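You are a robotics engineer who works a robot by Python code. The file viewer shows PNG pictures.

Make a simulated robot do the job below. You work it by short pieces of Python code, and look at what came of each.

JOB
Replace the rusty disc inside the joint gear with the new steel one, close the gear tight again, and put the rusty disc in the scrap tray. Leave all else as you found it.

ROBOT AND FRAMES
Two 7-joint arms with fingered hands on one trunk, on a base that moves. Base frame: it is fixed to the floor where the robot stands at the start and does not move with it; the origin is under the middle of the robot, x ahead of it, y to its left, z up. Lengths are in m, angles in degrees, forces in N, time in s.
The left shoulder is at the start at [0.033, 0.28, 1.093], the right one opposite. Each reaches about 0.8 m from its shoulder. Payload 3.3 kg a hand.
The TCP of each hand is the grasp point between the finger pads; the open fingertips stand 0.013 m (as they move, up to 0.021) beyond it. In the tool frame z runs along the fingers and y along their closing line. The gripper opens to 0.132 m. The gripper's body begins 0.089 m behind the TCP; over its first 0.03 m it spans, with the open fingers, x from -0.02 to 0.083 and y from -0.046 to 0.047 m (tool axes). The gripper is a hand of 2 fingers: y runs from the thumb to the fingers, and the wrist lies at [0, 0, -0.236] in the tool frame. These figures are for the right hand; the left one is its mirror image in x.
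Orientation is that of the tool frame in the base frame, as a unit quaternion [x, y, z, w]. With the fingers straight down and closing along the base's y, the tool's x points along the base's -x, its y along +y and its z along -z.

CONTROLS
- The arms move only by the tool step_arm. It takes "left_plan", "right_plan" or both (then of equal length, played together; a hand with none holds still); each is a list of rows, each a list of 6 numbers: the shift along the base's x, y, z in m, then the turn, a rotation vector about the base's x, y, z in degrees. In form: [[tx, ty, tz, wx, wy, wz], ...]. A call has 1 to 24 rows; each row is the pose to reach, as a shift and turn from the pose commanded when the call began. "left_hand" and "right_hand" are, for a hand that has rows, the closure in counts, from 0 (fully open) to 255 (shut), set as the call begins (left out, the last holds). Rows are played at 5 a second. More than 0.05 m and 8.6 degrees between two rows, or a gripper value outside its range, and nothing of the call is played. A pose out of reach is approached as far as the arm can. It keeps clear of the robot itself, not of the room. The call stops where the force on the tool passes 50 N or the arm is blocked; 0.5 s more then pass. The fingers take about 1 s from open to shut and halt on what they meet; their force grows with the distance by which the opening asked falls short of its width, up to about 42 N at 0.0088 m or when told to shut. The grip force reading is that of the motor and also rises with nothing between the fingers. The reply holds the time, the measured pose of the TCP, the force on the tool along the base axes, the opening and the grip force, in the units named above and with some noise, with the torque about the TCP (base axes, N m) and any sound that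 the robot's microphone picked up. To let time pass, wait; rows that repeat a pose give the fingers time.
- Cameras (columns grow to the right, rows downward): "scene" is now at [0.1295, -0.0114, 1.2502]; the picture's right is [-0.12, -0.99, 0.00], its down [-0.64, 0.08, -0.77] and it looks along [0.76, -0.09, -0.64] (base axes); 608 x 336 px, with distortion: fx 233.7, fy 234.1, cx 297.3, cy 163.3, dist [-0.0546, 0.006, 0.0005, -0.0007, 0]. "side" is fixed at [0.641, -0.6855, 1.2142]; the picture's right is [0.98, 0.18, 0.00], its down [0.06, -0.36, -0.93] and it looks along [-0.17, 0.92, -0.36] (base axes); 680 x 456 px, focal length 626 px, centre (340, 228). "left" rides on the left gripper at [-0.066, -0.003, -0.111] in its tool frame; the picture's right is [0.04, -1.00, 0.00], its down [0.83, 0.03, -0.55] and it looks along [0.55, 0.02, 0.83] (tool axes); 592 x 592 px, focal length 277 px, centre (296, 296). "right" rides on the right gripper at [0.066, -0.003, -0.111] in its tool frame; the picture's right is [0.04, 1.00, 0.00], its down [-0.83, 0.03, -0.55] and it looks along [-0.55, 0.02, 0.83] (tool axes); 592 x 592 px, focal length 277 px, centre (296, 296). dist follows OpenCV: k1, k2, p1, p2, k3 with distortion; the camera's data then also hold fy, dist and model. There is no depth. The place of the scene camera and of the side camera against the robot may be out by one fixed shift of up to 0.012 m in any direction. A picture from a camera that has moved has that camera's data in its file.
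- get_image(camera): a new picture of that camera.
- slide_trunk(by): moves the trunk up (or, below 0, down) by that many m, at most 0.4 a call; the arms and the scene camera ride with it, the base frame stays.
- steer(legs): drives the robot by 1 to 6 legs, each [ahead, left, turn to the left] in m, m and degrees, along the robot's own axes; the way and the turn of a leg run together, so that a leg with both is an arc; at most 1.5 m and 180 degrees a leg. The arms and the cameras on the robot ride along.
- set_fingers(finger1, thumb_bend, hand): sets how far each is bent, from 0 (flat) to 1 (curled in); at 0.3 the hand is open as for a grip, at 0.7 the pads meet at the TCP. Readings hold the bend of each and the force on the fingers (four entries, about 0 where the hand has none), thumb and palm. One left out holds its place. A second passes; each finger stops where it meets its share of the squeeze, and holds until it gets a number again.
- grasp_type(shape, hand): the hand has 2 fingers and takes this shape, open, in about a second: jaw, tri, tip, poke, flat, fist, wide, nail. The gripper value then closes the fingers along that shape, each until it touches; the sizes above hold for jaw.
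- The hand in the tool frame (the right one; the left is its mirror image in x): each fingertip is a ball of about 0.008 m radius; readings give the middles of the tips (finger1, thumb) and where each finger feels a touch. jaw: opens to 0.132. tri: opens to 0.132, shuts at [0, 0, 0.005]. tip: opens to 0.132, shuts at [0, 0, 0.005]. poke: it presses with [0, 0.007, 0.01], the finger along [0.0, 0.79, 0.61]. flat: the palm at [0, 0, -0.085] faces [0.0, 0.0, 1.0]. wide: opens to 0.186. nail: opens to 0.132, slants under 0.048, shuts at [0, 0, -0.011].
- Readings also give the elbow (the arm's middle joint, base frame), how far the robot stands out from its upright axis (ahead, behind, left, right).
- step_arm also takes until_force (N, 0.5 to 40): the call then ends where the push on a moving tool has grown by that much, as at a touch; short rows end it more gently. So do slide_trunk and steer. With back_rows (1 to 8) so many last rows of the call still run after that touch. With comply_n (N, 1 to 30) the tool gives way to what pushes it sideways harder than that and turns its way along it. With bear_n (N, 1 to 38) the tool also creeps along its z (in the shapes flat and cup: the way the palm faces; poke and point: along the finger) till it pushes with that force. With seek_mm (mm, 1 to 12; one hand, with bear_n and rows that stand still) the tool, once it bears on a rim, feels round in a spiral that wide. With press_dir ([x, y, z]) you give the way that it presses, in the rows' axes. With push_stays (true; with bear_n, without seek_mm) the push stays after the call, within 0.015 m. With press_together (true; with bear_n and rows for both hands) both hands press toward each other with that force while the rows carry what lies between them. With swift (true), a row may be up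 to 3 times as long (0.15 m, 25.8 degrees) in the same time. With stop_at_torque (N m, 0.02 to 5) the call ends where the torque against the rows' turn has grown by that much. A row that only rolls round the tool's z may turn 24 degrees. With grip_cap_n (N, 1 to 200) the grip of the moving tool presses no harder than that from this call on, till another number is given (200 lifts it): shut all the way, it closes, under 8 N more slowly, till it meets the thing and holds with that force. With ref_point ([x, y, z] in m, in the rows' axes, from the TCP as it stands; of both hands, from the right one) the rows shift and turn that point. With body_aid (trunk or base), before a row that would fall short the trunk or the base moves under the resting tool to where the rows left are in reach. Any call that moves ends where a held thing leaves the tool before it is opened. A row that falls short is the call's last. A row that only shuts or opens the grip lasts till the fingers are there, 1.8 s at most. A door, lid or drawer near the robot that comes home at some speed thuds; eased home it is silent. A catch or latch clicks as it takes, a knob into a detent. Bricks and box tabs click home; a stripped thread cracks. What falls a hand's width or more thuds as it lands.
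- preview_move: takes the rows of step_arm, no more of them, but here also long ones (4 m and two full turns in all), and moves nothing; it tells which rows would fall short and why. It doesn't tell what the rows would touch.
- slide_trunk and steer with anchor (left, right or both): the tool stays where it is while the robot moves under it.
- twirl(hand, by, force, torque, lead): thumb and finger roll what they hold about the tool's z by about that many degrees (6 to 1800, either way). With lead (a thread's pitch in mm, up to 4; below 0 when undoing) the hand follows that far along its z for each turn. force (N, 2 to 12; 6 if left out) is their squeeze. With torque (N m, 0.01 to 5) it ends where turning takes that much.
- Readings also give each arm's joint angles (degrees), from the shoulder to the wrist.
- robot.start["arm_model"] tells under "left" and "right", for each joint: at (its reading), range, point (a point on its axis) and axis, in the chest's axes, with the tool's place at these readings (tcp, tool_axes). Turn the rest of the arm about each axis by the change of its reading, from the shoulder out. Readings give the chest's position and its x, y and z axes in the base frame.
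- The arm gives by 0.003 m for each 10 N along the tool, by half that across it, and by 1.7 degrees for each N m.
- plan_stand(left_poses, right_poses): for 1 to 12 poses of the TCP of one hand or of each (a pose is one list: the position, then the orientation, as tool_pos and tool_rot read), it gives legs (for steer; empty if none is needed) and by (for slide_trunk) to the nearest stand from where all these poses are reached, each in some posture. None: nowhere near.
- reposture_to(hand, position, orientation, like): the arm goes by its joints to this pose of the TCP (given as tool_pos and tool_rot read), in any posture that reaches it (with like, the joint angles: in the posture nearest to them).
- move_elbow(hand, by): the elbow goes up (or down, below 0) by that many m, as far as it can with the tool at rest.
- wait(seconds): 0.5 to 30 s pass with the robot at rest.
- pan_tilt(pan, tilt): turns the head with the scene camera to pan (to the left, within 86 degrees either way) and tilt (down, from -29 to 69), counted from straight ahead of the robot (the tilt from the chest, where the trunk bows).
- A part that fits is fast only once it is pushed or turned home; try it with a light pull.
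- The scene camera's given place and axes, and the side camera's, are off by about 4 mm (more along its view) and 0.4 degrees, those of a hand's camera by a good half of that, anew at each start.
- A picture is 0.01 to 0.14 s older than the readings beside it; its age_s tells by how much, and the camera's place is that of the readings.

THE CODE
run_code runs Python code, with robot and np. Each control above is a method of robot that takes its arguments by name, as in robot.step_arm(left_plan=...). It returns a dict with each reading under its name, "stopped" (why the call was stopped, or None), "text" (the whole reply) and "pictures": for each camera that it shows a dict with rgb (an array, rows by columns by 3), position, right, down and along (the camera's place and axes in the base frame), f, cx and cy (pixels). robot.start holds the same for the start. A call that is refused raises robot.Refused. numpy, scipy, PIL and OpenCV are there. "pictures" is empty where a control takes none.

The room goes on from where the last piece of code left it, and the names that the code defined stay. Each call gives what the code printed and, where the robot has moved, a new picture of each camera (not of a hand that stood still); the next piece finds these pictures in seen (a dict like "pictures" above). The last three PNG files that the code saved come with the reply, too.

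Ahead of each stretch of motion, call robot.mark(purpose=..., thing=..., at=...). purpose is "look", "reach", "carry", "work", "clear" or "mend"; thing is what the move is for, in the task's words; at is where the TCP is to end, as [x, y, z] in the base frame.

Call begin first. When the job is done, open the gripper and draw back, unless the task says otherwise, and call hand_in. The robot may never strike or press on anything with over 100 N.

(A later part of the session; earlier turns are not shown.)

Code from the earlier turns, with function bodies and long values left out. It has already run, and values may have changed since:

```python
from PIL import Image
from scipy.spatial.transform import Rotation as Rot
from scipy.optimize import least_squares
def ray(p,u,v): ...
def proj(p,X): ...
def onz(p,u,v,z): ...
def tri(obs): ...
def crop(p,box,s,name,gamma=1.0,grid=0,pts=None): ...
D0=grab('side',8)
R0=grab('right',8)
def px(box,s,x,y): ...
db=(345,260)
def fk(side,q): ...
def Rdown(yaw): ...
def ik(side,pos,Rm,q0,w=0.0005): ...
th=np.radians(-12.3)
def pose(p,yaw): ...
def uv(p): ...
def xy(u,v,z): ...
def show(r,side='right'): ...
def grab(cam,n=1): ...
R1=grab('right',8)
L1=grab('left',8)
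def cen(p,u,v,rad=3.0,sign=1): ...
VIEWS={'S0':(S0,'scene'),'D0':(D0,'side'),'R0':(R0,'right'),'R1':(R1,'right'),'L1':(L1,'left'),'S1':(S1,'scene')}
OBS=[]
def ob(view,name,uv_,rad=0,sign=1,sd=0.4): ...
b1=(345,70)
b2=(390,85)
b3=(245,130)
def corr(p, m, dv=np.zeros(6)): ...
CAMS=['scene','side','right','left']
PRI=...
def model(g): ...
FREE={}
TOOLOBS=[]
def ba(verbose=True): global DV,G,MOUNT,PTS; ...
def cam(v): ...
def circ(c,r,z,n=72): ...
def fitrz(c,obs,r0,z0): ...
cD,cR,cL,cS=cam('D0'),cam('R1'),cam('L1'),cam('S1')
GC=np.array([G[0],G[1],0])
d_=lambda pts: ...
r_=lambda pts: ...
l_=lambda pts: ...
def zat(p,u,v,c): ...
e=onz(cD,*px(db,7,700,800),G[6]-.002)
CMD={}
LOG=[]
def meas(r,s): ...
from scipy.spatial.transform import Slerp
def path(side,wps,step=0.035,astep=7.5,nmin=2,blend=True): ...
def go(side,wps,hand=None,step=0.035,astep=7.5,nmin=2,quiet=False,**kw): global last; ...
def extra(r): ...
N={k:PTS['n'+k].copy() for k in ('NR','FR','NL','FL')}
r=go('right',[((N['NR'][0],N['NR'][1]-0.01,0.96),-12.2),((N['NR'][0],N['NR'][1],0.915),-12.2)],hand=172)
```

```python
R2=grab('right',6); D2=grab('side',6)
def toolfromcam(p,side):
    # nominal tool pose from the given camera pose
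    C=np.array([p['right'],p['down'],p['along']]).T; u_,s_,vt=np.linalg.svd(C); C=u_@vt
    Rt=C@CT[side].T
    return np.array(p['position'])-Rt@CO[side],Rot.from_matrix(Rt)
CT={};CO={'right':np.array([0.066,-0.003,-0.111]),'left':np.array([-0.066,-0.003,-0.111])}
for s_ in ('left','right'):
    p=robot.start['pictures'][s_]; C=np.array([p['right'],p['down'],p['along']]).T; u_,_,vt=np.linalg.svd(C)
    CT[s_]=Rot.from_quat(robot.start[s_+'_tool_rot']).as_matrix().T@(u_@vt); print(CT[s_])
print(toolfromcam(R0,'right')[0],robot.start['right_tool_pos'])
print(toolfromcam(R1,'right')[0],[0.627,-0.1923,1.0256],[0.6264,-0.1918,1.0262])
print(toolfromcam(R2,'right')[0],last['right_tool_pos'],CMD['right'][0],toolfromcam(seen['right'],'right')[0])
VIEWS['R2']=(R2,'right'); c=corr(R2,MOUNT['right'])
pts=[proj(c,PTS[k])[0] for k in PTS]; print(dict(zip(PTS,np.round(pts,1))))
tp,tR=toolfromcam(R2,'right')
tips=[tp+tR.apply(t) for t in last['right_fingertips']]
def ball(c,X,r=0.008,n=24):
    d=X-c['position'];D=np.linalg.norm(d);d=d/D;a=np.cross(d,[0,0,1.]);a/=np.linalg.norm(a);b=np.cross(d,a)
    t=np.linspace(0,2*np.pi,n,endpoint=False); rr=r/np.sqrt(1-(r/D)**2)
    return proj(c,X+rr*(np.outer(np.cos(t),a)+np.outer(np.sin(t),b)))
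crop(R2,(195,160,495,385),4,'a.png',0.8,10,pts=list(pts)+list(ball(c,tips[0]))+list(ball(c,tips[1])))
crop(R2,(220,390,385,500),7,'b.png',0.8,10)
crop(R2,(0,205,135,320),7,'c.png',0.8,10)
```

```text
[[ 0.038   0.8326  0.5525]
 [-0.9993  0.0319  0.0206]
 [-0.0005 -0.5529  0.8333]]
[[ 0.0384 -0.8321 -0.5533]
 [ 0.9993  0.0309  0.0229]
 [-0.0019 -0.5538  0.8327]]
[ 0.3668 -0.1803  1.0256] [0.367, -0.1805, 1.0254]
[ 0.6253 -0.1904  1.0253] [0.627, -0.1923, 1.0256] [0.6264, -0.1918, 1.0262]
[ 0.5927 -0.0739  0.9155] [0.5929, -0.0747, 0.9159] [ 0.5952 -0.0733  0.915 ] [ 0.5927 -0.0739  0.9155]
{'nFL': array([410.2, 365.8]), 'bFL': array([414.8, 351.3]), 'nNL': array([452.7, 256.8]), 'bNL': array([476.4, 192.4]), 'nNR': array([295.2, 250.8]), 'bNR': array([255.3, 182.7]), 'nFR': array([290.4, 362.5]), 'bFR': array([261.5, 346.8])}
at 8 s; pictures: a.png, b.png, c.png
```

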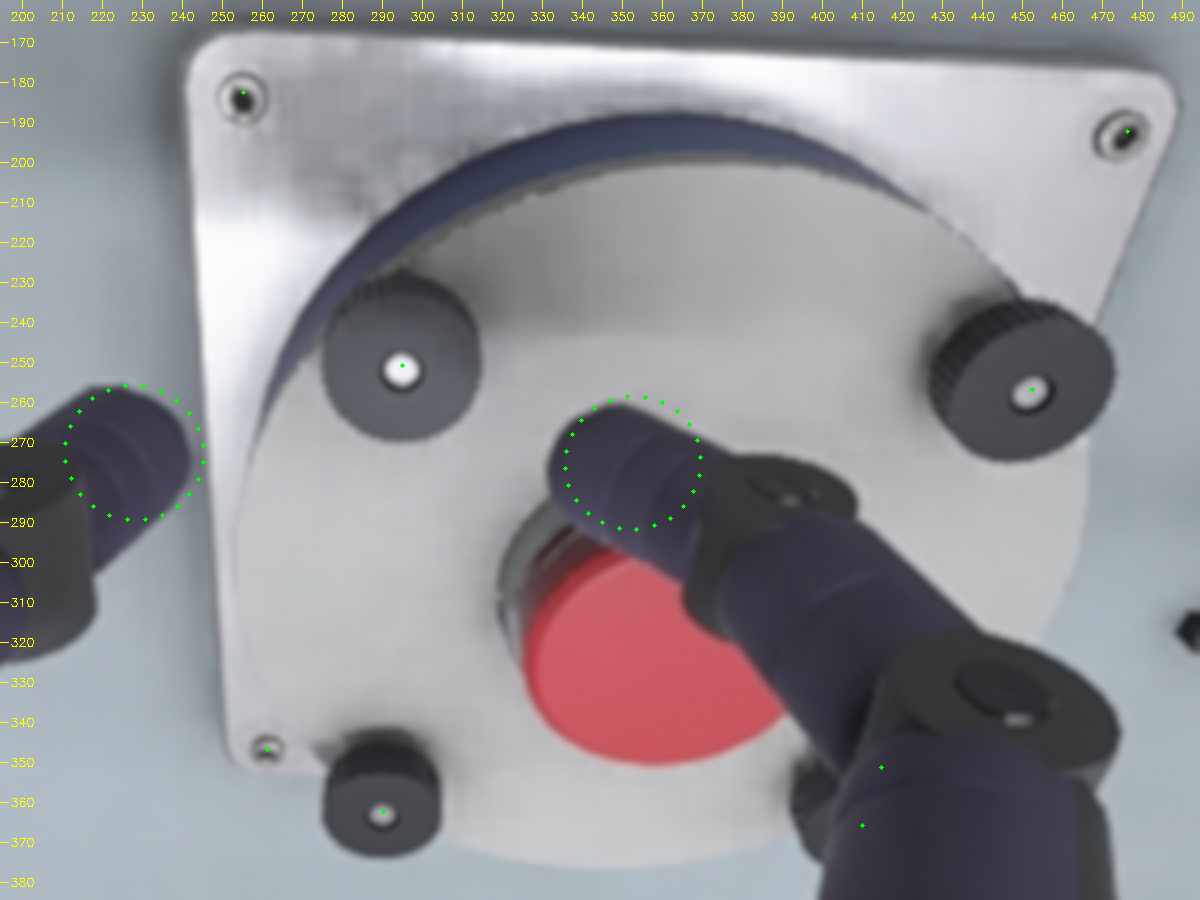

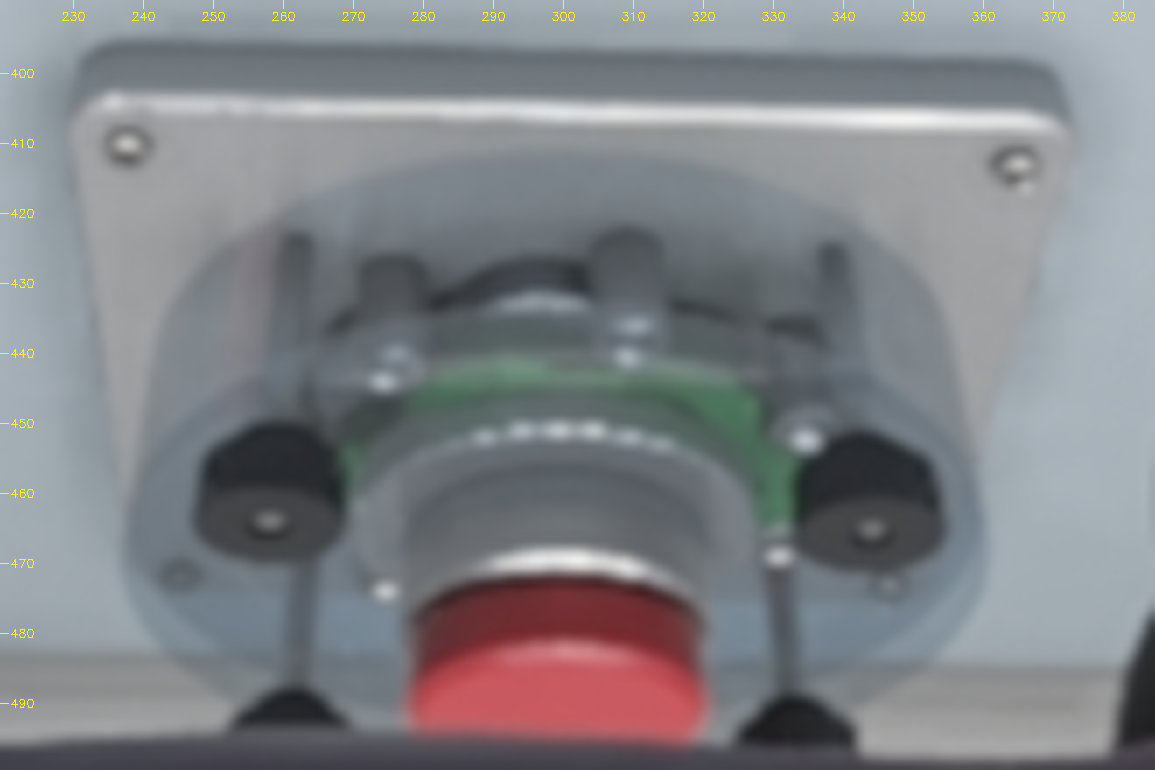

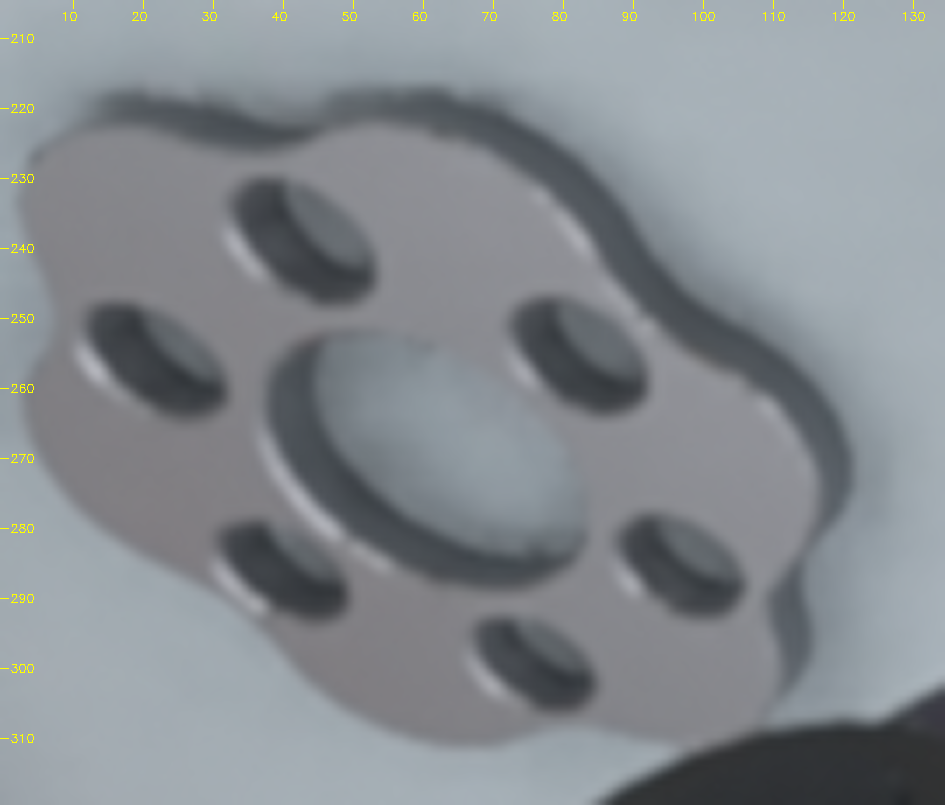

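```python
from scipy.ndimage import map_coordinates, gaussian_filter
def edgepts(p,c0,r0,a0,a1,n=25,w=6):
    g=np.asarray(p['rgb'],float).mean(2); out=[]
    for a in np.radians(np.linspace(a0,a1,n)):
        rs=np.arange(r0-w,r0+w,0.1); u=c0[0]+rs*np.cos(a); v=c0[1]+rs*np.sin(a)
        pr=map_coordinates(g,[v,u],order=3); d=np.abs(np.gradient(gaussian_filter(pr,5))); i=d.argmax(); out.append((u[i],v[i]))
    return np.array(out)
def fitball(p,E):
    D=np.array([ray(p,u,v)[1] for u,v in E]); n=np.linalg.lstsq(D,np.ones(len(D)),rcond=None)[0]
    ang=np.arccos(1/np.linalg.norm(n)); n/=np.linalg.norm(n)
    return proj(p,p['position']+n)[0],ang,np.std(np.arccos(D@n))*p['f']
res={}
for nm,p,c0,r0,a0,a1 in [('R2t',R2,(226,272),16,-110,50),('R2f',R2,(348,277),16,130,290),('R1t',R1,(130,273),19,-150,0),('R1f',R1,(440,283),18,180,320),('L1a',L1,(145,287),18,-160,0),('L1b',L1,(461,276),20,180,330)]:
    E=edgepts(p,c0,r0,a0,a1); res[nm]=fitball(p,E); print(nm,res[nm],'r/ang',0.008/np.sin(res[nm][1]))
for nm,p,side,t in [('R2t',R2,'right',(-0.0003,-0.0308,0.0041)),('R2f',R2,'right',(0.0003,0.0288,0.0047)),('R1t',R1,'right',(0,-0.0745,0.0052)),('R1f',R1,'right',(0,0.074,0.0046)),('L1a',L1,'left',(0,0.074,0.0047)),('L1b',L1,'left',(0,-0.075,0.0053))]:
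    tp,tR=toolfromcam(p,side); X=tp+tR.apply(t); print(nm,proj(p,X)[0],np.linalg.norm(X-p['position']))
```

```text
R2t (array([230.2201, 271.942 ]), np.float64(0.05238824525111075), np.float64(1.937856208900119)) r/ang 0.1527758852138487
R2f (array([348.1917, 277.4615]), np.float64(0.05914596574156306), np.float64(0.3719301481767912)) r/ang 0.13533748466196266
R1t (array([130.8007, 269.9483]), np.float64(0.054467215237051614), np.float64(1.1316029334373985)) r/ang 0.14694999376621318
R1f (array([438.9638, 280.8281]), np.float64(0.053495546205161094), np.float64(0.1930159660826118)) r/ang 0.14961651090730924
L1a (array([144.1002, 286.272 ]), np.float64(0.05486531411632885), np.float64(0.13435865062821187)) r/ang 0.14588479337977367
L1b (array([460.4125, 275.4408]), np.float64(0.05954466975831771), np.float64(0.16684402689212513)) r/ang 0.1344323415061913
R2t [231.8864 276.2027] 0.1357075532164662
R2f [356.2235 278.5254] 0.1367999269005653
R1t [139.9758 271.518 ] 0.15156084586726215
R1f [448.6294 282.1718] 0.1537802327999279
L1a [142.6293 282.5103] 0.15385541914407821
L1b [452.1284 271.5754] 0.15187392797975563
at 8 s; pictures: none, as the robot has not moved
```

```python
def fitball2(p,E,D,c0,r=0.008):
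    Dd=np.array([ray(p,u,v)[1] for u,v in E]); ang=np.arcsin(r/D)
    f=lambda x:(np.arccos(np.clip(Dd@ray(p,*x)[1],-1,1))-ang)*p['f']
    s=least_squares(f,c0,loss='cauchy',f_scale=0.3); return s.x,np.median(np.abs(s.fun))
TIPS=[('R2','right',(-0.0003,-0.0308,0.0041),(225.5,272),16.5,-95,50),('R2','right',(0.0003,0.0288,0.0047),(348,277),16.5,130,280),('R1','right',(0,-0.0745,0.0052),(131,270),18.5,-130,10),('R1','right',(0,0.074,0.0046),(439,281),17,180,320),('L1','left',(0,0.074,0.0047),(144,286),18,-140,10),('L1','left',(0,-0.075,0.0053),(459,274),18,170,310)]
TOOLOBS.clear(); ims=[]
for v,side,t,c0,r0,a0,a1 in TIPS:
    p=VIEWS[v][0]; tp,tR=toolfromcam(p,side); X=tp+tR.apply(t); D=np.linalg.norm(X-p['position'])
    E=edgepts(p,c0,r0,a0,a1,w=3.5); c,e=fitball2(p,E,D,c0); print(v,c,e,'diff',c-proj(p,X)[0])
    TOOLOBS.append((v,X,c,0.8))
    o,d=ray(p,*c); box=(int(c[0])-30,int(c[1])-30,int(c[0])+30,int(c[1])+30)
    crop(p,box,6,'t.png',0.7,0,pts=ball(p,o+d*D,n=16)); ims.append(np.array(Image.open('t.png')))
Image.fromarray(np.vstack([np.hstack(ims[:3]),np.hstack(ims[3:])])).save('a.png')
import os; os.remove('t.png')
b4=(195,160)
for k,(x,y) in dict(nNR=(402,370),nNL=(1030,393),nFR=(382,815)).items(): ob('R2',k,px(b4,4,x,y),rad=6 if k!='nFR' else 4)
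for k,(x,y) in dict(bNR=(243,99),bNL=(1124,136),bFR=(267,748)).items(): ob('R2',k,px(b4,4,x,y),sd=0.7)
s=ba()
```

```text
R2 [224.8691 274.069 ] 0.05731137521356522 diff [-7.0173 -2.1337]
R2 [347.91  277.514] 0.18280694644080941 diff [-8.3135 -1.0114]
R1 [130.9213 270.5534] 0.36965267055216094 diff [-9.0545 -0.9646]
R1 [438.7103 280.2916] 0.17104146416872146 diff [-9.919  -1.8802]
L1 [144.7368 285.3424] 0.12658075685952389 diff [2.1075 2.8321]
L1 [458.3766 273.7424] 0.17996905820009618 diff [6.2483 2.167 ]
G [ 0.6512 -0.0353 -0.2131  0.0658  0.8785  0.1045  0.8343] ang -12.210977311636595 sd [0.0005 0.0004 0.0019 0.0002 0.0007 0.0003 0.0008] rms 0.29683511068108215
scene [ 0.2257 -0.8603 -0.9487 -1.3678  1.1739  5.607   3.6009 -3.5415 -0.2242]
side [ 0.8035  0.412  -1.7772 -1.219   4.8455 -0.4354  3.0795 -3.2079  0.0917]
right [ 3.5893  0.2515 -0.4858 -4.2572  3.0231  1.9629  0.      0.0001  0.    ]
left [-1.5609 -1.6183  1.8964 -3.2628 -2.2864  0.8539  0.      0.     -0.    ]
S0 [-0.0591 -0.0226 -0.0511 -0.0174  0.1693 -0.0472]; D0 [ 0.0157 -0.0164  0.0005 -0.0166 -0.048  -0.0889]; R0 [-0.007   0.1786 -0.0757  0.1367  0.1455  0.2769]; R1 [ 0.3471 -0.4741  0.0523 -0.4532 -0.5028 -0.4752]; L1 [-0.4378  0.2044 -0.0386  0.2292  0.4177 -0.072 ]; S1 [ 0.0774  0.0045  0.05    0.0519 -0.1589 -0.0721]; R2 [ 0.0636  0.1255  0.0627  0.1293 -0.0702 -0.0286]; 
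nFL [0.7065 0.0003 0.8785]
nNL [0.6155 0.02   0.8785]
nNR [ 0.5958 -0.071   0.8785]
nFR [ 0.6868 -0.0907  0.8785]
at 8 s; pictures: a.png
```

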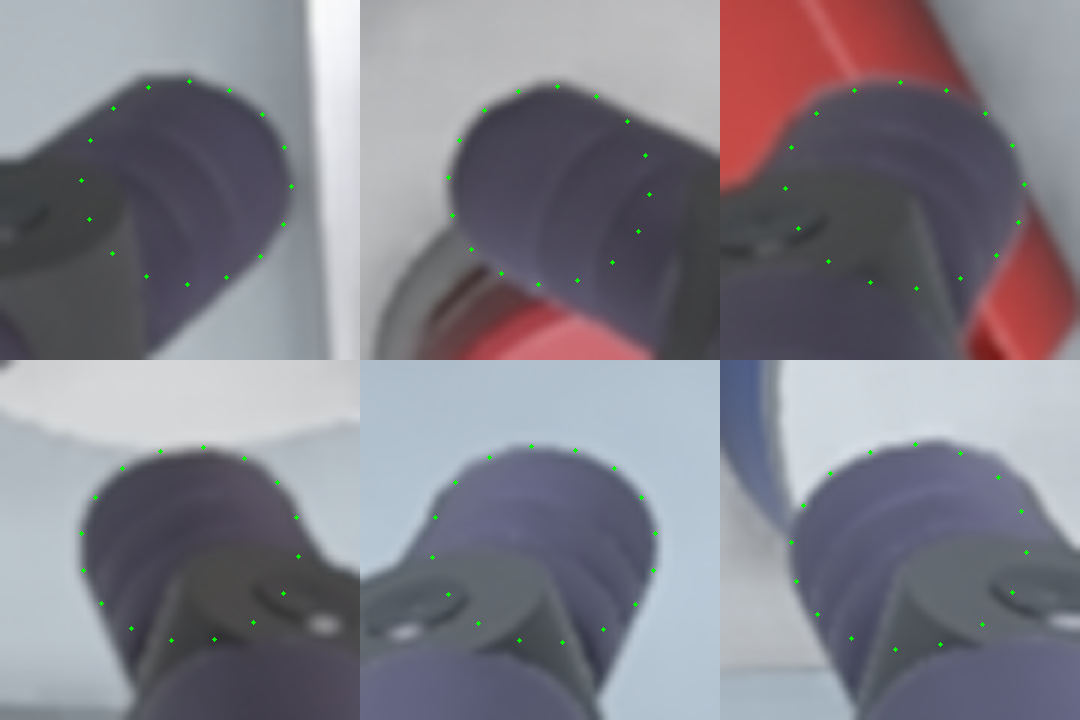

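```python
N={k:PTS['n'+k].copy() for k in ('NR','FR','NL','FL')}
def sync(side,r=None):
    r=r or last
    p=robot.get_image(camera=side)['pictures'][side]
    a,Ra=toolfromcam(p,side); b,Rb=meas(r,side)
    CMD[side]=((a+b)/2,CMD[side][1]); return a,b
CMD['right']=(np.array([0.5928,-0.0742,0.9157]),CMD['right'][1])
r=go('right',[((N['NR'][0],N['NR'][1],0.897),None),((N['NR'][0],N['NR'][1],0.880),None)],hand=180,step=0.012)
print(sync('right'))
robot.mark(purpose='work',thing='near right thumb nut: undo',at=[float(N['NR'][0]),float(N['NR'][1]),0.882])
last=r=robot.twirl(hand='right',by=-360,force=10,lead=-1.0); show(r); print(extra(r))
```

```text
t 9.8 stopped None
right pos [ 0.5973 -0.0693  0.8809] rpy [  0.1   0.1 -12.3] F [1.1, 0.2, 1.9] T [-0.01, 0.01, 0.01] gap 0.0389 grip 0.0
   q [128.6, 2.3, -107.8, 111.5, -61.8, 26.5, 110.4] tips [[-0.0004, 0.0268, 0.0044], [0.0001, -0.0279, 0.0055]] ff [0.0, 0.1, 0.0, 0.0, 0.0, 0.1]
   err mm [1.5 1.7 0.9] ["right joints allow a turn about the tool's z of: [60.0, -300.0]"]
(array([ 0.5961, -0.0689,  0.8804]), array([ 0.5973, -0.0693,  0.8809]))
t 33.8 stopped None
right pos [ 0.5955 -0.0711  0.8818] rpy [  0.1   0.  168.3] F [0.5, -0.4, -0.8] T [0.01, 0.0, -0.01] gap 0.0222 grip 0.0
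   q [132.9, 1.5, -112.4, 112.9, -55.2, 28.2, -68.1] tips [[0.0003, 0.0202, 0.0064], [0.0003, -0.0213, 0.0052]] ff [0.1, 0.0, 0.0, 0.0, 0.0, 0.0]
['fingers rolled: -360.0', 'strokes: 3']
at 34 s; pictures: scene, right, side
```

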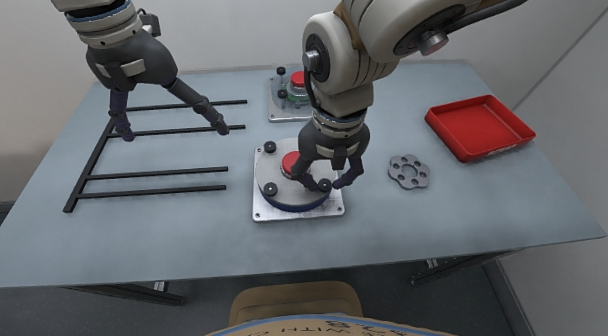

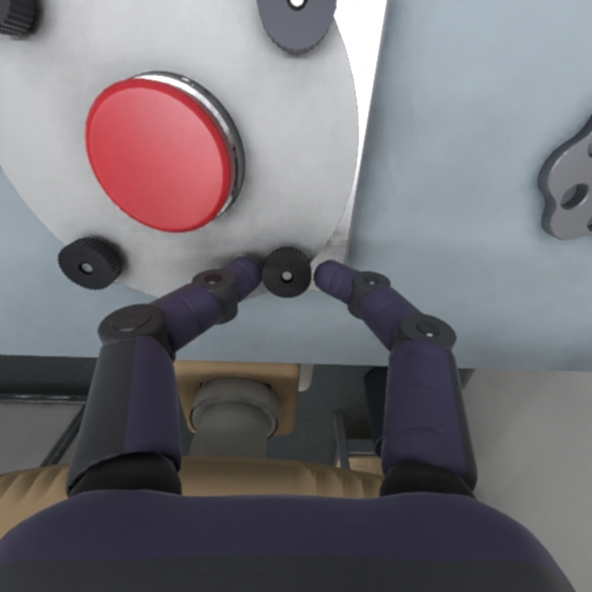

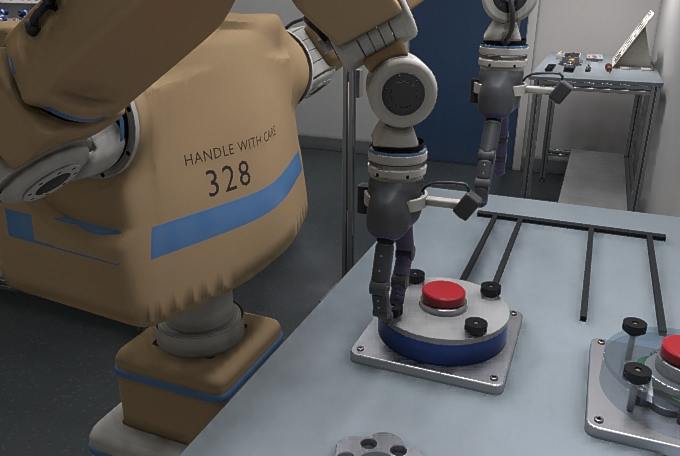

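```python
R3=grab('right',6); D3=grab('side',6)
print(last['text'])
c=corr(R3,MOUNT['right'])
pts=list(proj(c,circ(N['NR'],0.012,0.8785,24)))+[proj(c,N['NR'])[0]]
crop(R3,(235,225,345,315),10,'a.png',0.6,10,pts=pts)
crop(D3,(365,285,425,335),12,'b.png',0.6,10)
crop(D0,(365,285,425,335),12,'c.png',0.6,10)
```

```text
t: 33.8
left_tool_pos: [0.7063, 0.143, 0.9649]
left_tool_rot: [0.106, 0.994, 0.0, -0.001]
left_wrist_force: [0.0, -1.4, 1.0]
left_mean force: [-0.18, 0.02, -0.09]
left_torque: [0.04, 0.01, 0.01]
left_finger_gap: 0.1318
left_finger_force: 0.0
left_shape: jaw
left_bend: [0.3, 0.3]
left_finger forces: [0.0, 0.0, 0.1, 0.1, 0.0, 0.0]
left_fingertips: [[0.0004, 0.0741, 0.0047], [-0.0001, -0.0756, 0.0055]]
left_joint angles: [131.6, 18.2, -102.6, 100.4, -83.7, 35.2, -99.9]
left_elbow: [0.6315, 0.3448, 1.2668]
right_tool_pos: [0.5955, -0.0711, 0.8818]
right_tool_rot: [0.995, -0.102, 0.0, 0.001]
right_wrist_force: [0.5, -0.4, -0.8]
right_mean force: [-0.14, 0.26, -0.31]
right_torque: [0.01, 0.0, -0.01]
right_finger_gap: 0.0222
right_finger_force: 0.0
right_shape: tip
right_bend: [0.63, 0.63]
right_finger forces: [0.1, 0.0, 0.0, 0.0, 0.0, 0.0]
right_fingertips: [[0.0003, 0.0202, 0.0064], [0.0003, -0.0213, 0.0052]]
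right_joint angles: [132.9, 1.5, -112.4, 112.9, -55.2, 28.2, -68.1]
right_elbow: [0.5066, -0.2494, 1.2689]
trunk travel left (down, up): [-0.375, 0.386]
robot x, y, heading: [0.3015, 0.0603, -12.0]
stands out: [0.467, 0.289, 0.405, 0.341]
chest position: [0.3226, 0.0574, 1.093]
chest axes: [[0.9752, -0.2109, -0.0672], [0.2113, 0.9774, -0.0005], [0.0658, -0.0137, 0.9977]]
head pan, tilt: [-4.0, 55.0]
fingers rolled: -360.0
strokes: 3
at 34 s; pictures: a.png, b.png, c.png
```

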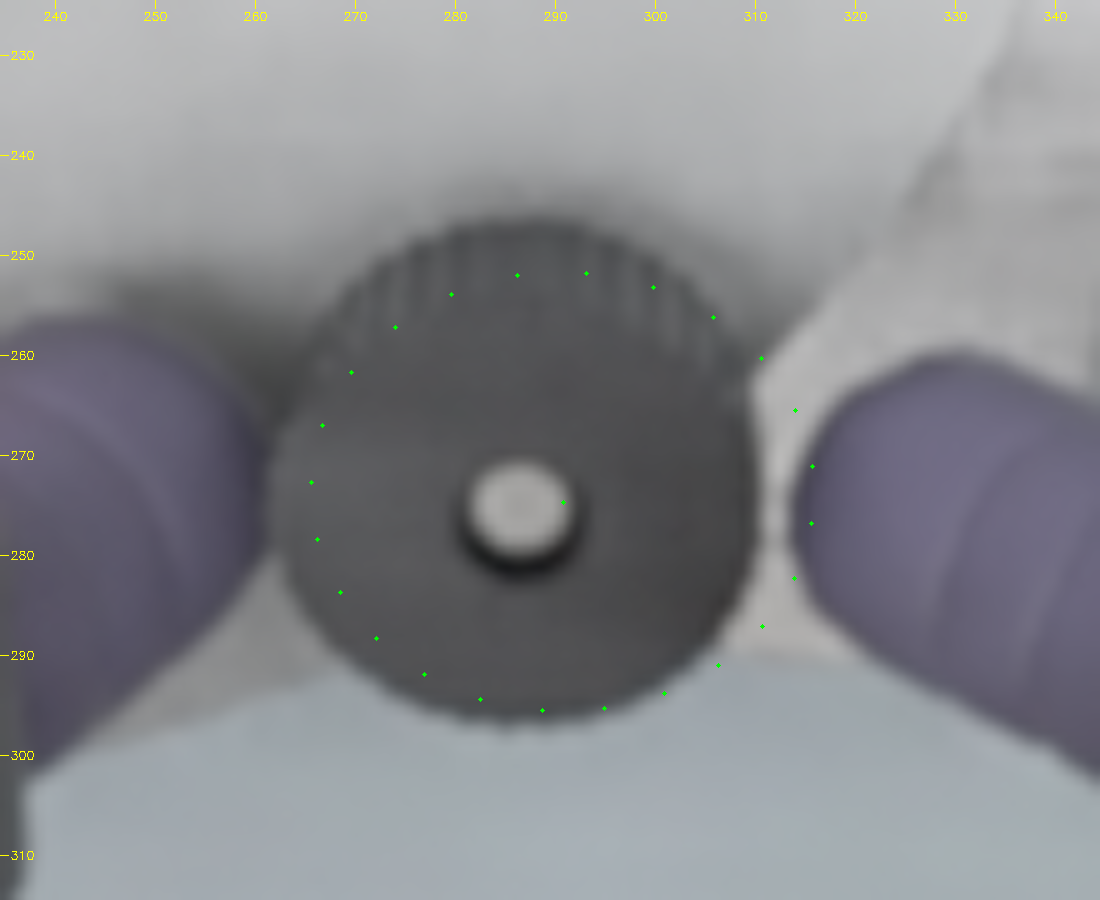

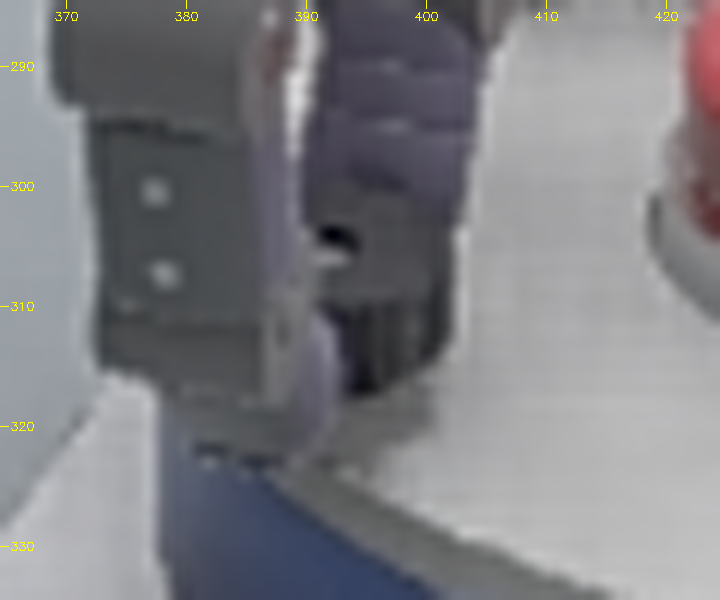

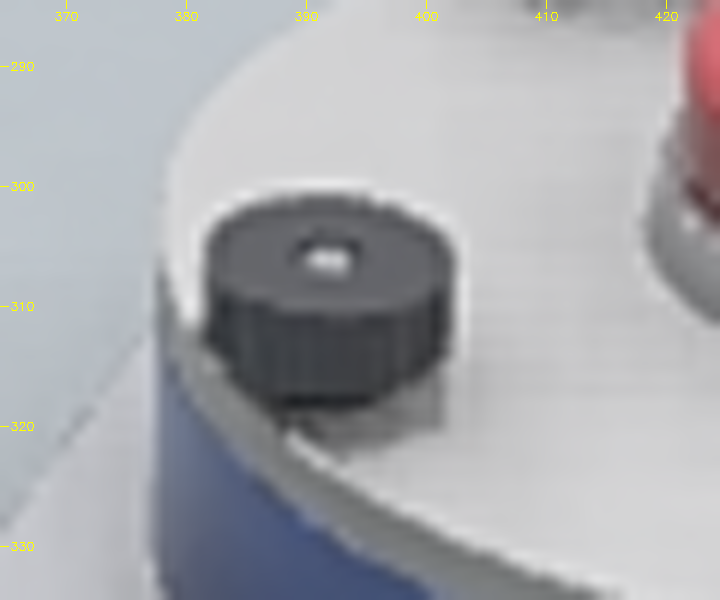

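```python
import time
VIEWS['R3']=(R3,'right')
ob('R3','nNR',(286.5,275.3),rad=6.5); ob('R3','nNL',(86,268),rad=6)
s=ba()
t0=time.time()
last=r=robot.twirl(hand='right',by=-1800,force=8,lead=-1.0); show(r); print(extra(r), time.time()-t0)
R4=grab('right',4); D4=grab('side',4)
crop(R4,(235,225,345,315),8,'a.png',0.6,10)
crop(D4,(365,275,425,335),12,'b.png',0.6,10)
```

```text
G [ 0.6513 -0.0347 -0.2135  0.0658  0.8787  0.1044  0.8346] ang -12.231935128383025 sd [0.0003 0.0003 0.0019 0.0002 0.0005 0.0003 0.0007] rms 0.3049221356796313
scene [ 0.1114 -0.8791 -0.786  -1.2091  1.1128  5.8751  3.6724 -3.0385 -0.1613]
side [ 0.8347  0.3251 -1.4431 -1.1483  5.0602 -0.3266  3.0477 -2.4953  0.1014]
right [ 3.7282  0.2302 -0.5429 -4.5118  3.6789  2.4393 -0.0001 -0.0006  0.    ]
left [-1.5347 -1.6847  1.9138 -3.8013 -2.7775  0.9123  0.      0.     -0.    ]
S0 [-0.0535 -0.0195 -0.0472 -0.0131  0.1545 -0.0416]; D0 [ 0.0155 -0.0127  0.0005 -0.0153 -0.0472 -0.0938]; R0 [-0.0012  0.3044 -0.0395  0.2763  0.1054  0.4415]; R1 [ 0.3707 -0.2253  0.0299 -0.2528 -0.5001 -0.4963]; L1 [-0.4189  0.4136 -0.0558  0.3812  0.4277 -0.1729]; S1 [ 0.0723  0.004   0.0464  0.052  -0.1476 -0.0797]; R2 [ 0.1715  0.4554  0.1016  0.3235 -0.1517  0.0612]; R3 [-0.1564 -0.9198 -0.036  -0.423   0.0622  0.2569]; 
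nFL [0.7066 0.0009 0.8787]
nNL [0.6157 0.0206 0.8787]
nNR [ 0.5959 -0.0703  0.8787]
nFR [ 0.6869 -0.09    0.8787]
t 103.0 stopped None
right pos [ 0.5956 -0.0702  0.8841] rpy [  -0.3   -0.6 -101.1] F [-0.4, -0.3, 0.0] T [-0.05, -0.01, -0.01] gap 0.0245 grip 0.0
   q [124.9, 3.2, -102.3, 110.5, -69.2, 25.8, -162.5] tips [[0.0001, 0.0204, 0.005], [-0.0005, -0.0227, 0.0045]] ff [0.0, 0.0, 0.1, 0.0, 0.0, 0.1]
['fingers rolled: -990.0', 'strokes: 7'] 45.418330907821655
at 103 s; pictures: scene, right, side, a.png, b.png
```

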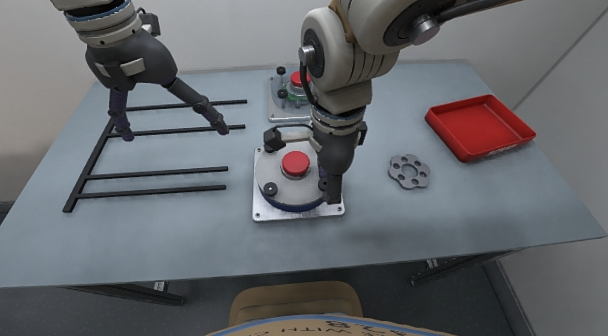

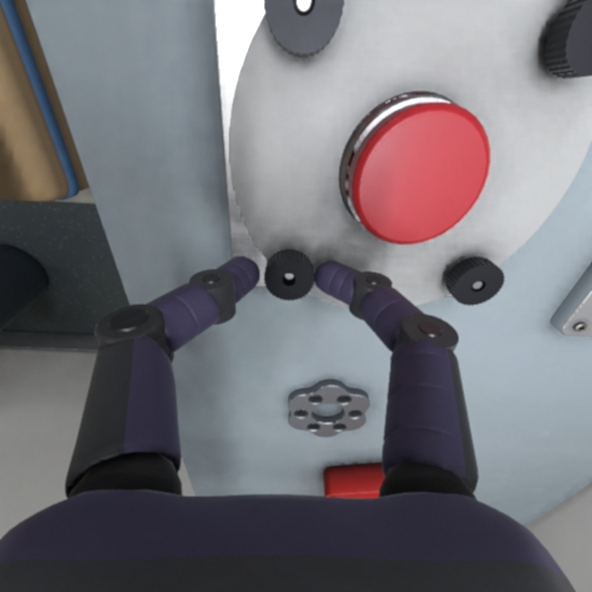

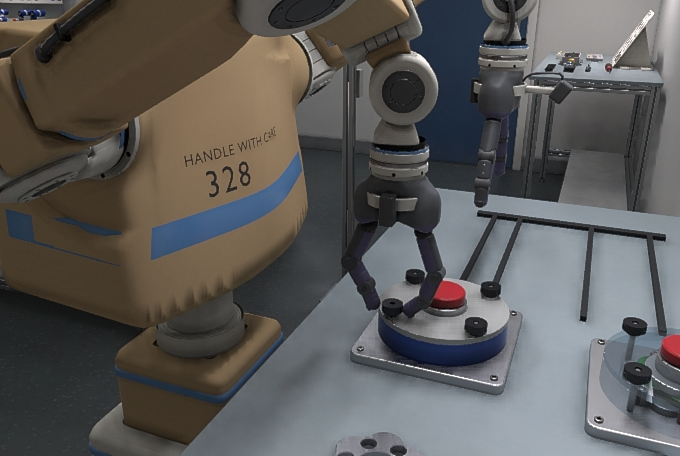

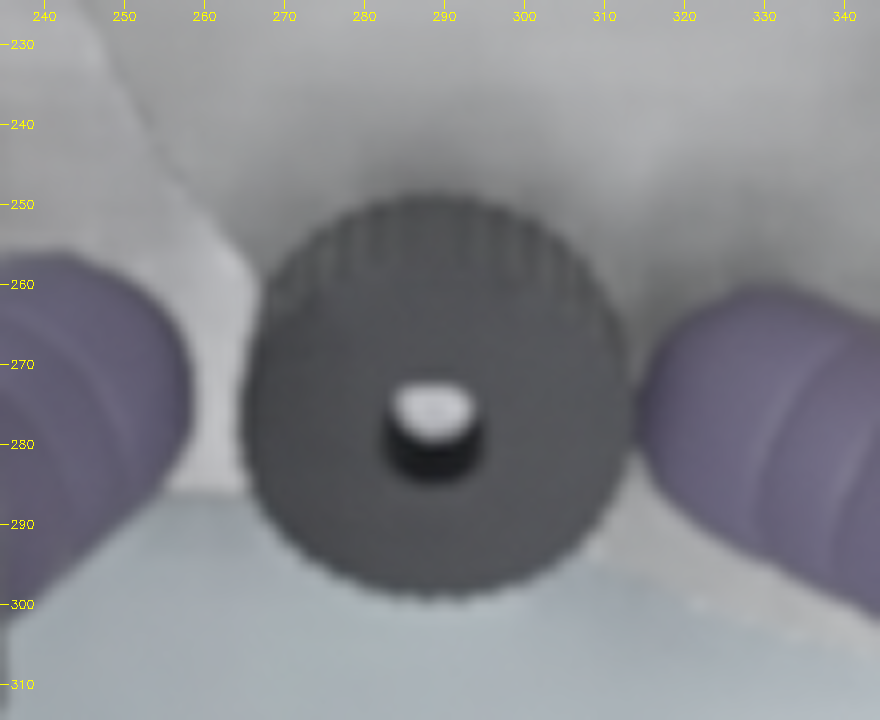

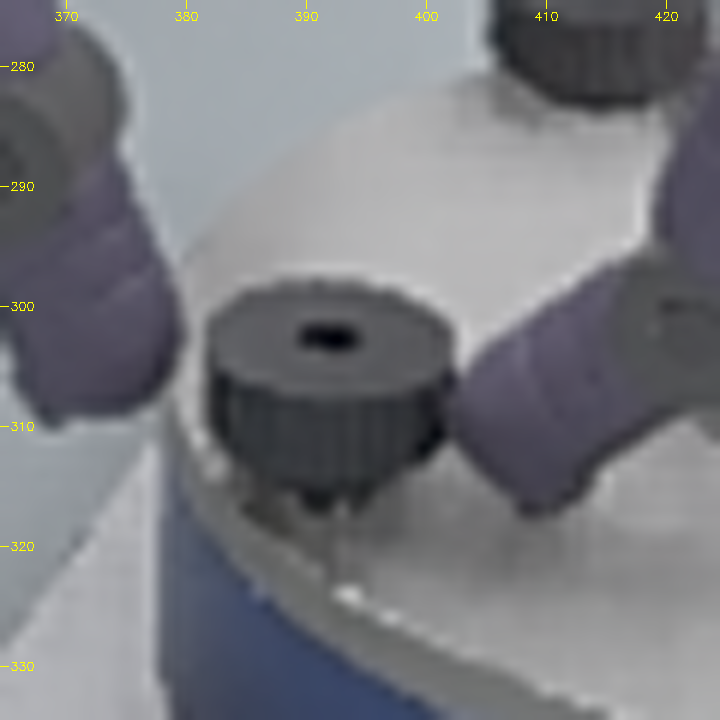

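```python
TURN={'NR':1350}
def undo(side,k,ncalls=2,force=8):
    global last
    for i in range(ncalls):
        t0=time.time()
        last=r=robot.twirl(hand=side,by=-1800,force=force,lead=-1.0); LOG.append(r)
        TURN[k]=TURN.get(k,0)-r['fingers rolled']
        show(r,side); print(extra(r),'total',TURN[k],round(time.time()-t0))
        CMD[side]=meas(r,side)
        if r['stopped'] or r[side+'_finger_force']>1 or len(extra(r))>2: return True
    return False
undo('right','NR',2)
D4=grab('side',4)
crop(D4,(365,275,425,335),12,'b.png',0.6,10)
```

```text
t 119.3 stopped it has come off its thread and is still held
right pos [ 0.5967 -0.0722  0.8883] rpy [  -0.4   -0.2 -111.2] F [-0.6, 0.9, -1.4] T [-0.01, 0.0, -0.01] gap 0.0187 grip 8.4
   q [126.2, 3.4, -103.2, 110.5, -67.9, 26.9, -152.7] tips [[-0.0001, 0.0176, 0.0053], [-0.0005, -0.0183, 0.0054]] ff [7.9, 0.1, 0.0, 0.0, 7.8, 0.0]
['fingers rolled: -170.0', 'strokes: 2', 'stopped: it has come off its thread and is still held'] total 1520.0 7
at 119 s; pictures: scene, right, side, b.png
```

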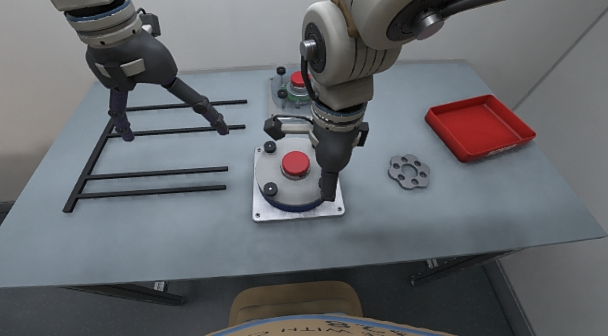

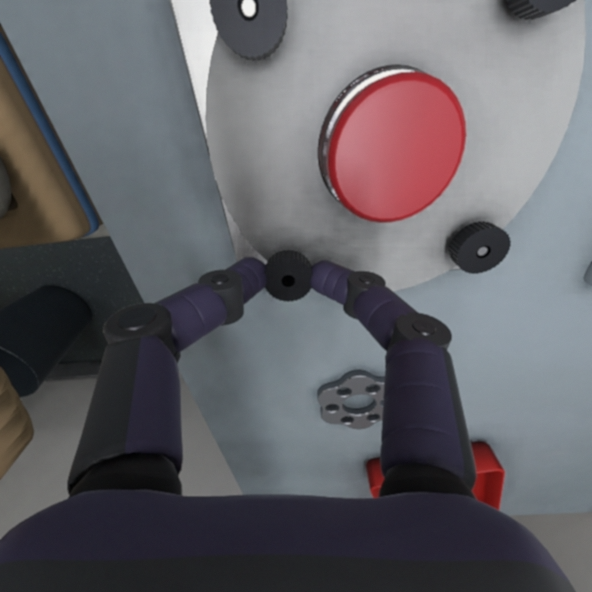

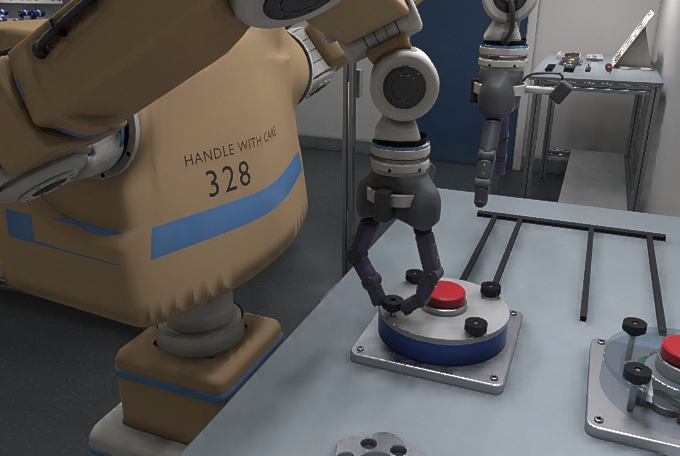

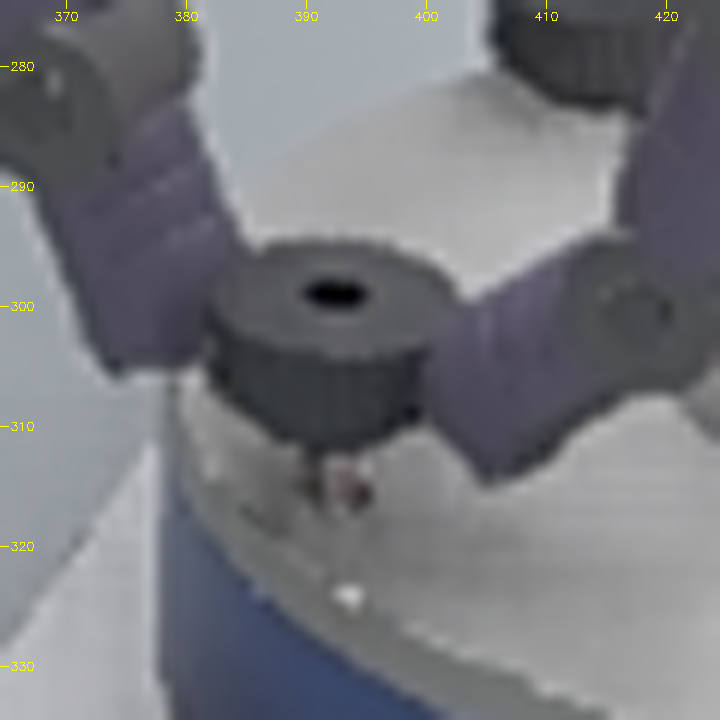

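```python
def yawof(R_): return (R_*Rot.from_quat([0,1,0,0]).inv()).as_euler('xyz',degrees=True)[2]
def settle(side):
    a,b=sync(side); return CMD[side][0].copy()
def path(side,wps,step=0.035,astep=7.5,nmin=2):
    # waypoints (pos, yaw|None|Rot); yaw given as ('d',deg) turns by that much about z
    p0,R0_=CMD[side]
    Pw=[p0]+[np.array(w[0],float) for w in wps]; Rw=[R0_]
    for w in wps:
        o=w[1]
        Rw.append(Rw[-1] if o is None else (Rdown(o) if np.isscalar(o) else o))
    L=[max(np.linalg.norm(Pw[i+1]-Pw[i])/(wps[i][2] if len(wps[i])>2 else step),np.degrees((Rw[i+1]*Rw[i].inv()).magnitude())/astep,1e-6) for i in range(len(wps))]
    S=np.r_[0,np.cumsum(L)]; n=max(nmin,int(np.ceil(S[-1]*1.1))+1)
    t=np.arange(1,n+1)/n; e=0.8*t+0.2*(3*t**2-2*t**3); ss=np.clip(e*S[-1],0,S[-1])
    sl=Slerp(S,Rot.concatenate(Rw))
    return [(np.array([np.interp(s,S,[q[k] for q in Pw]) for k in range(3)]),sl(s)) for s in ss]
def rowsof(poses,base):
    return [list(map(float,np.r_[p-base[0],np.degrees((R_*base[1].inv()).as_rotvec())])) for p,R_ in poses]
def go(side,wps,hand=None,step=0.035,astep=7.5,nmin=2,quiet=False,**kw):
    global last
    poses=path(side,wps,step,astep,nmin); end=poses[-1]
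    nch=int(np.ceil(len(poses)/24)); k=int(np.ceil(len(poses)/nch))
    for i in range(0,len(poses),k):
        ch=poses[i:i+k]; a={side+'_plan':rowsof(ch,CMD[side])}
        if hand is not None and i==0: a[side+'_hand']=int(hand)
        last=robot.step_arm(**a,**kw); LOG.append(last)
        if last['stopped'] or any(k_ in kw for k_ in('bear_n','comply_n','seek_mm')):
            CMD[side]=(meas(last,side)[0],ch[-1][1] if not last['stopped'] else meas(last,side)[1])
            if last['stopped']: break
        else: CMD[side]=ch[-1]
    if not quiet:
        show(last,side); print('   err mm',np.round((meas(last,side)[0]-end[0])*1000,1), extra(last))
    return last
PARK={'NR':xy(0.565,-0.035,0),'FR':xy(0.72,-0.035,0)}
p=settle('right'); print(p)
up=lambda p,z: np.array([p[0],p[1],z])
robot.mark(purpose='carry',thing='near right thumb nut',at=list(map(float,up(PARK['NR'],0.835))))
mid=(p+PARK['NR'])/2
r=go('right',[(up(p,0.903),None,0.008),(up(mid,0.91),190),(up(PARK['NR'],0.88),135),(up(PARK['NR'],0.843),105,0.02)])
r=go('right',[(up(PARK['NR'],0.831),None)],step=0.002,until_force=2.5)
```

```text
[ 0.5964 -0.0721  0.8884]
t 125.2 stopped None
right pos [ 0.5442 -0.1535  0.8428] rpy [  0.3   0.  105.4] F [-0.6, 0.2, -0.3] T [0.0, -0.04, 0.01] gap 0.0187 grip 42.0
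   q [119.7, 20.1, -104.2, 133.3, -69.9, 14.5, -4.9] tips [[-0.0001, 0.0176, 0.0053], [0.0001, -0.0154, 0.0041]] ff [40.1, 0.0, 0.0, 0.0, 40.2, 0.0]
   err mm [-0.4  1.1 -0.2] ["right joints allow a turn about the tool's z of: [170.0, -160.0]"]
t 127.3 stopped stopped in row 8 (right hand): the force on the tool changed by as much as was asked; the commanded pose now lies on the row's line, as far along as the tool got
right pos [ 0.5441 -0.1535  0.8332] rpy [  0.3   0.1 105.3] F [-0.4, 0.3, 1.2] T [-0.03, 0.0, 0.0] gap 0.0188 grip 41.9
   q [118.1, 19.6, -105.1, 133.0, -69.8, 12.6, -5.2] tips [[0.0007, 0.0173, 0.0037], [0.0004, -0.0162, 0.0042]] ff [41.6, 0.0, 0.0, 0.0, 40.9, 0.0]
   err mm [-0.5  1.1  2.2] ["right joints allow a turn about the tool's z of: [170.0, -160.0]", "stopped in row 8 (right hand): the force on the tool changed by as much as was asked; the commanded pose now lies on the row's line, as far along as the tool got"]
at 127 s; pictures: scene, right, side
```

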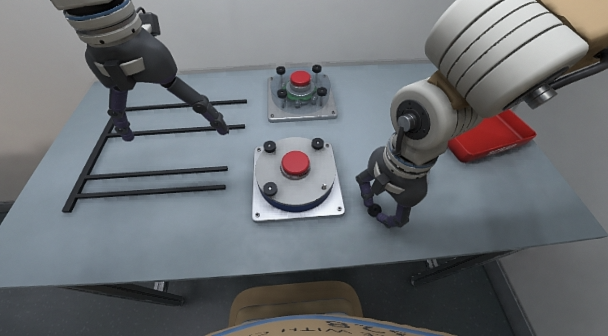

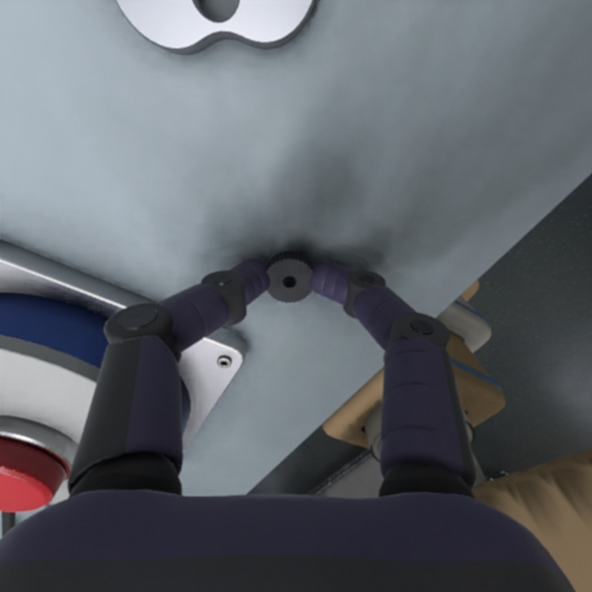

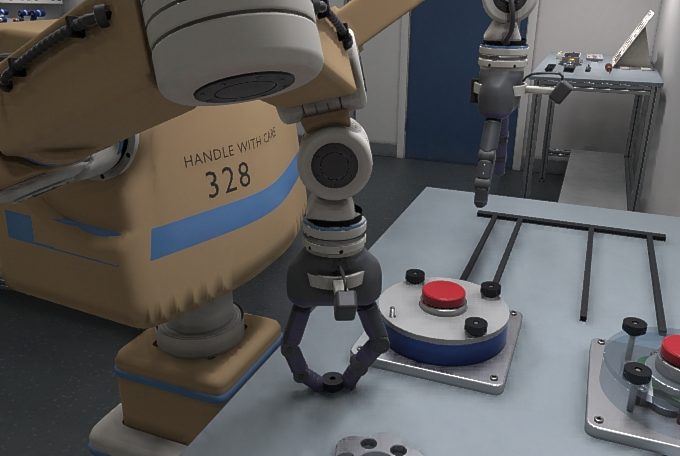

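```python
N={k:PTS['n'+k].copy() for k in ('NR','FR','NL','FL')}
p=settle('right'); PARKPOSE={'NR':(p.copy(),105)}; print(p)
robot.mark(purpose='clear',thing='near right thumb nut',at=list(map(float,up(p,0.87))))
r=go('right',[(p,None)],hand=182,nmin=2,quiet=True)
robot.mark(purpose='reach',thing='far right thumb nut',at=list(map(float,up(N['FR'],0.880))))
r=go('right',[(up(p,0.86),100,0.015),(up(p*0.6+N['FR']*0.4,0.915),60),(up(N['FR'],0.92),0),(up(N['FR'],0.902),-12.2,0.015)])
R5=grab('right',4); c=corr(R5,MOUNT['right'])
print(sync('right')); q=proj(c,N['FR'])[0]; print(q, cen(R5,*q,6), onz(c,*cen(R5,*q,6),G[4])-N['FR'])
```

```text
[ 0.5443 -0.154   0.8332]
t 134.4 stopped None
right pos [ 0.6872 -0.0893  0.903 ] rpy [ -0.1  -0.  -12.2] F [0.3, -0.5, -0.1] T [-0.02, 0.0, 0.01] gap 0.0376 grip 0.0
   q [125.5, -1.8, -111.4, 83.5, -71.5, 33.8, 84.8] tips [[-0.0001, 0.0273, 0.0058], [0.0004, -0.0276, 0.0051]] ff [0.1, 0.1, 0.1, 0.0, 0.0, 0.0]
   err mm [0.3 0.7 1. ] ["right joints allow a turn about the tool's z of: [90.0, -280.0]"]
(array([ 0.6872, -0.0883,  0.9034]), array([ 0.6872, -0.0893,  0.903 ]))
[285.2261 257.0436] (286.30151449785427, 258.91439794736726) [0.0012 0.0004 0.    ]
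at 134 s; pictures: scene, right, side
```

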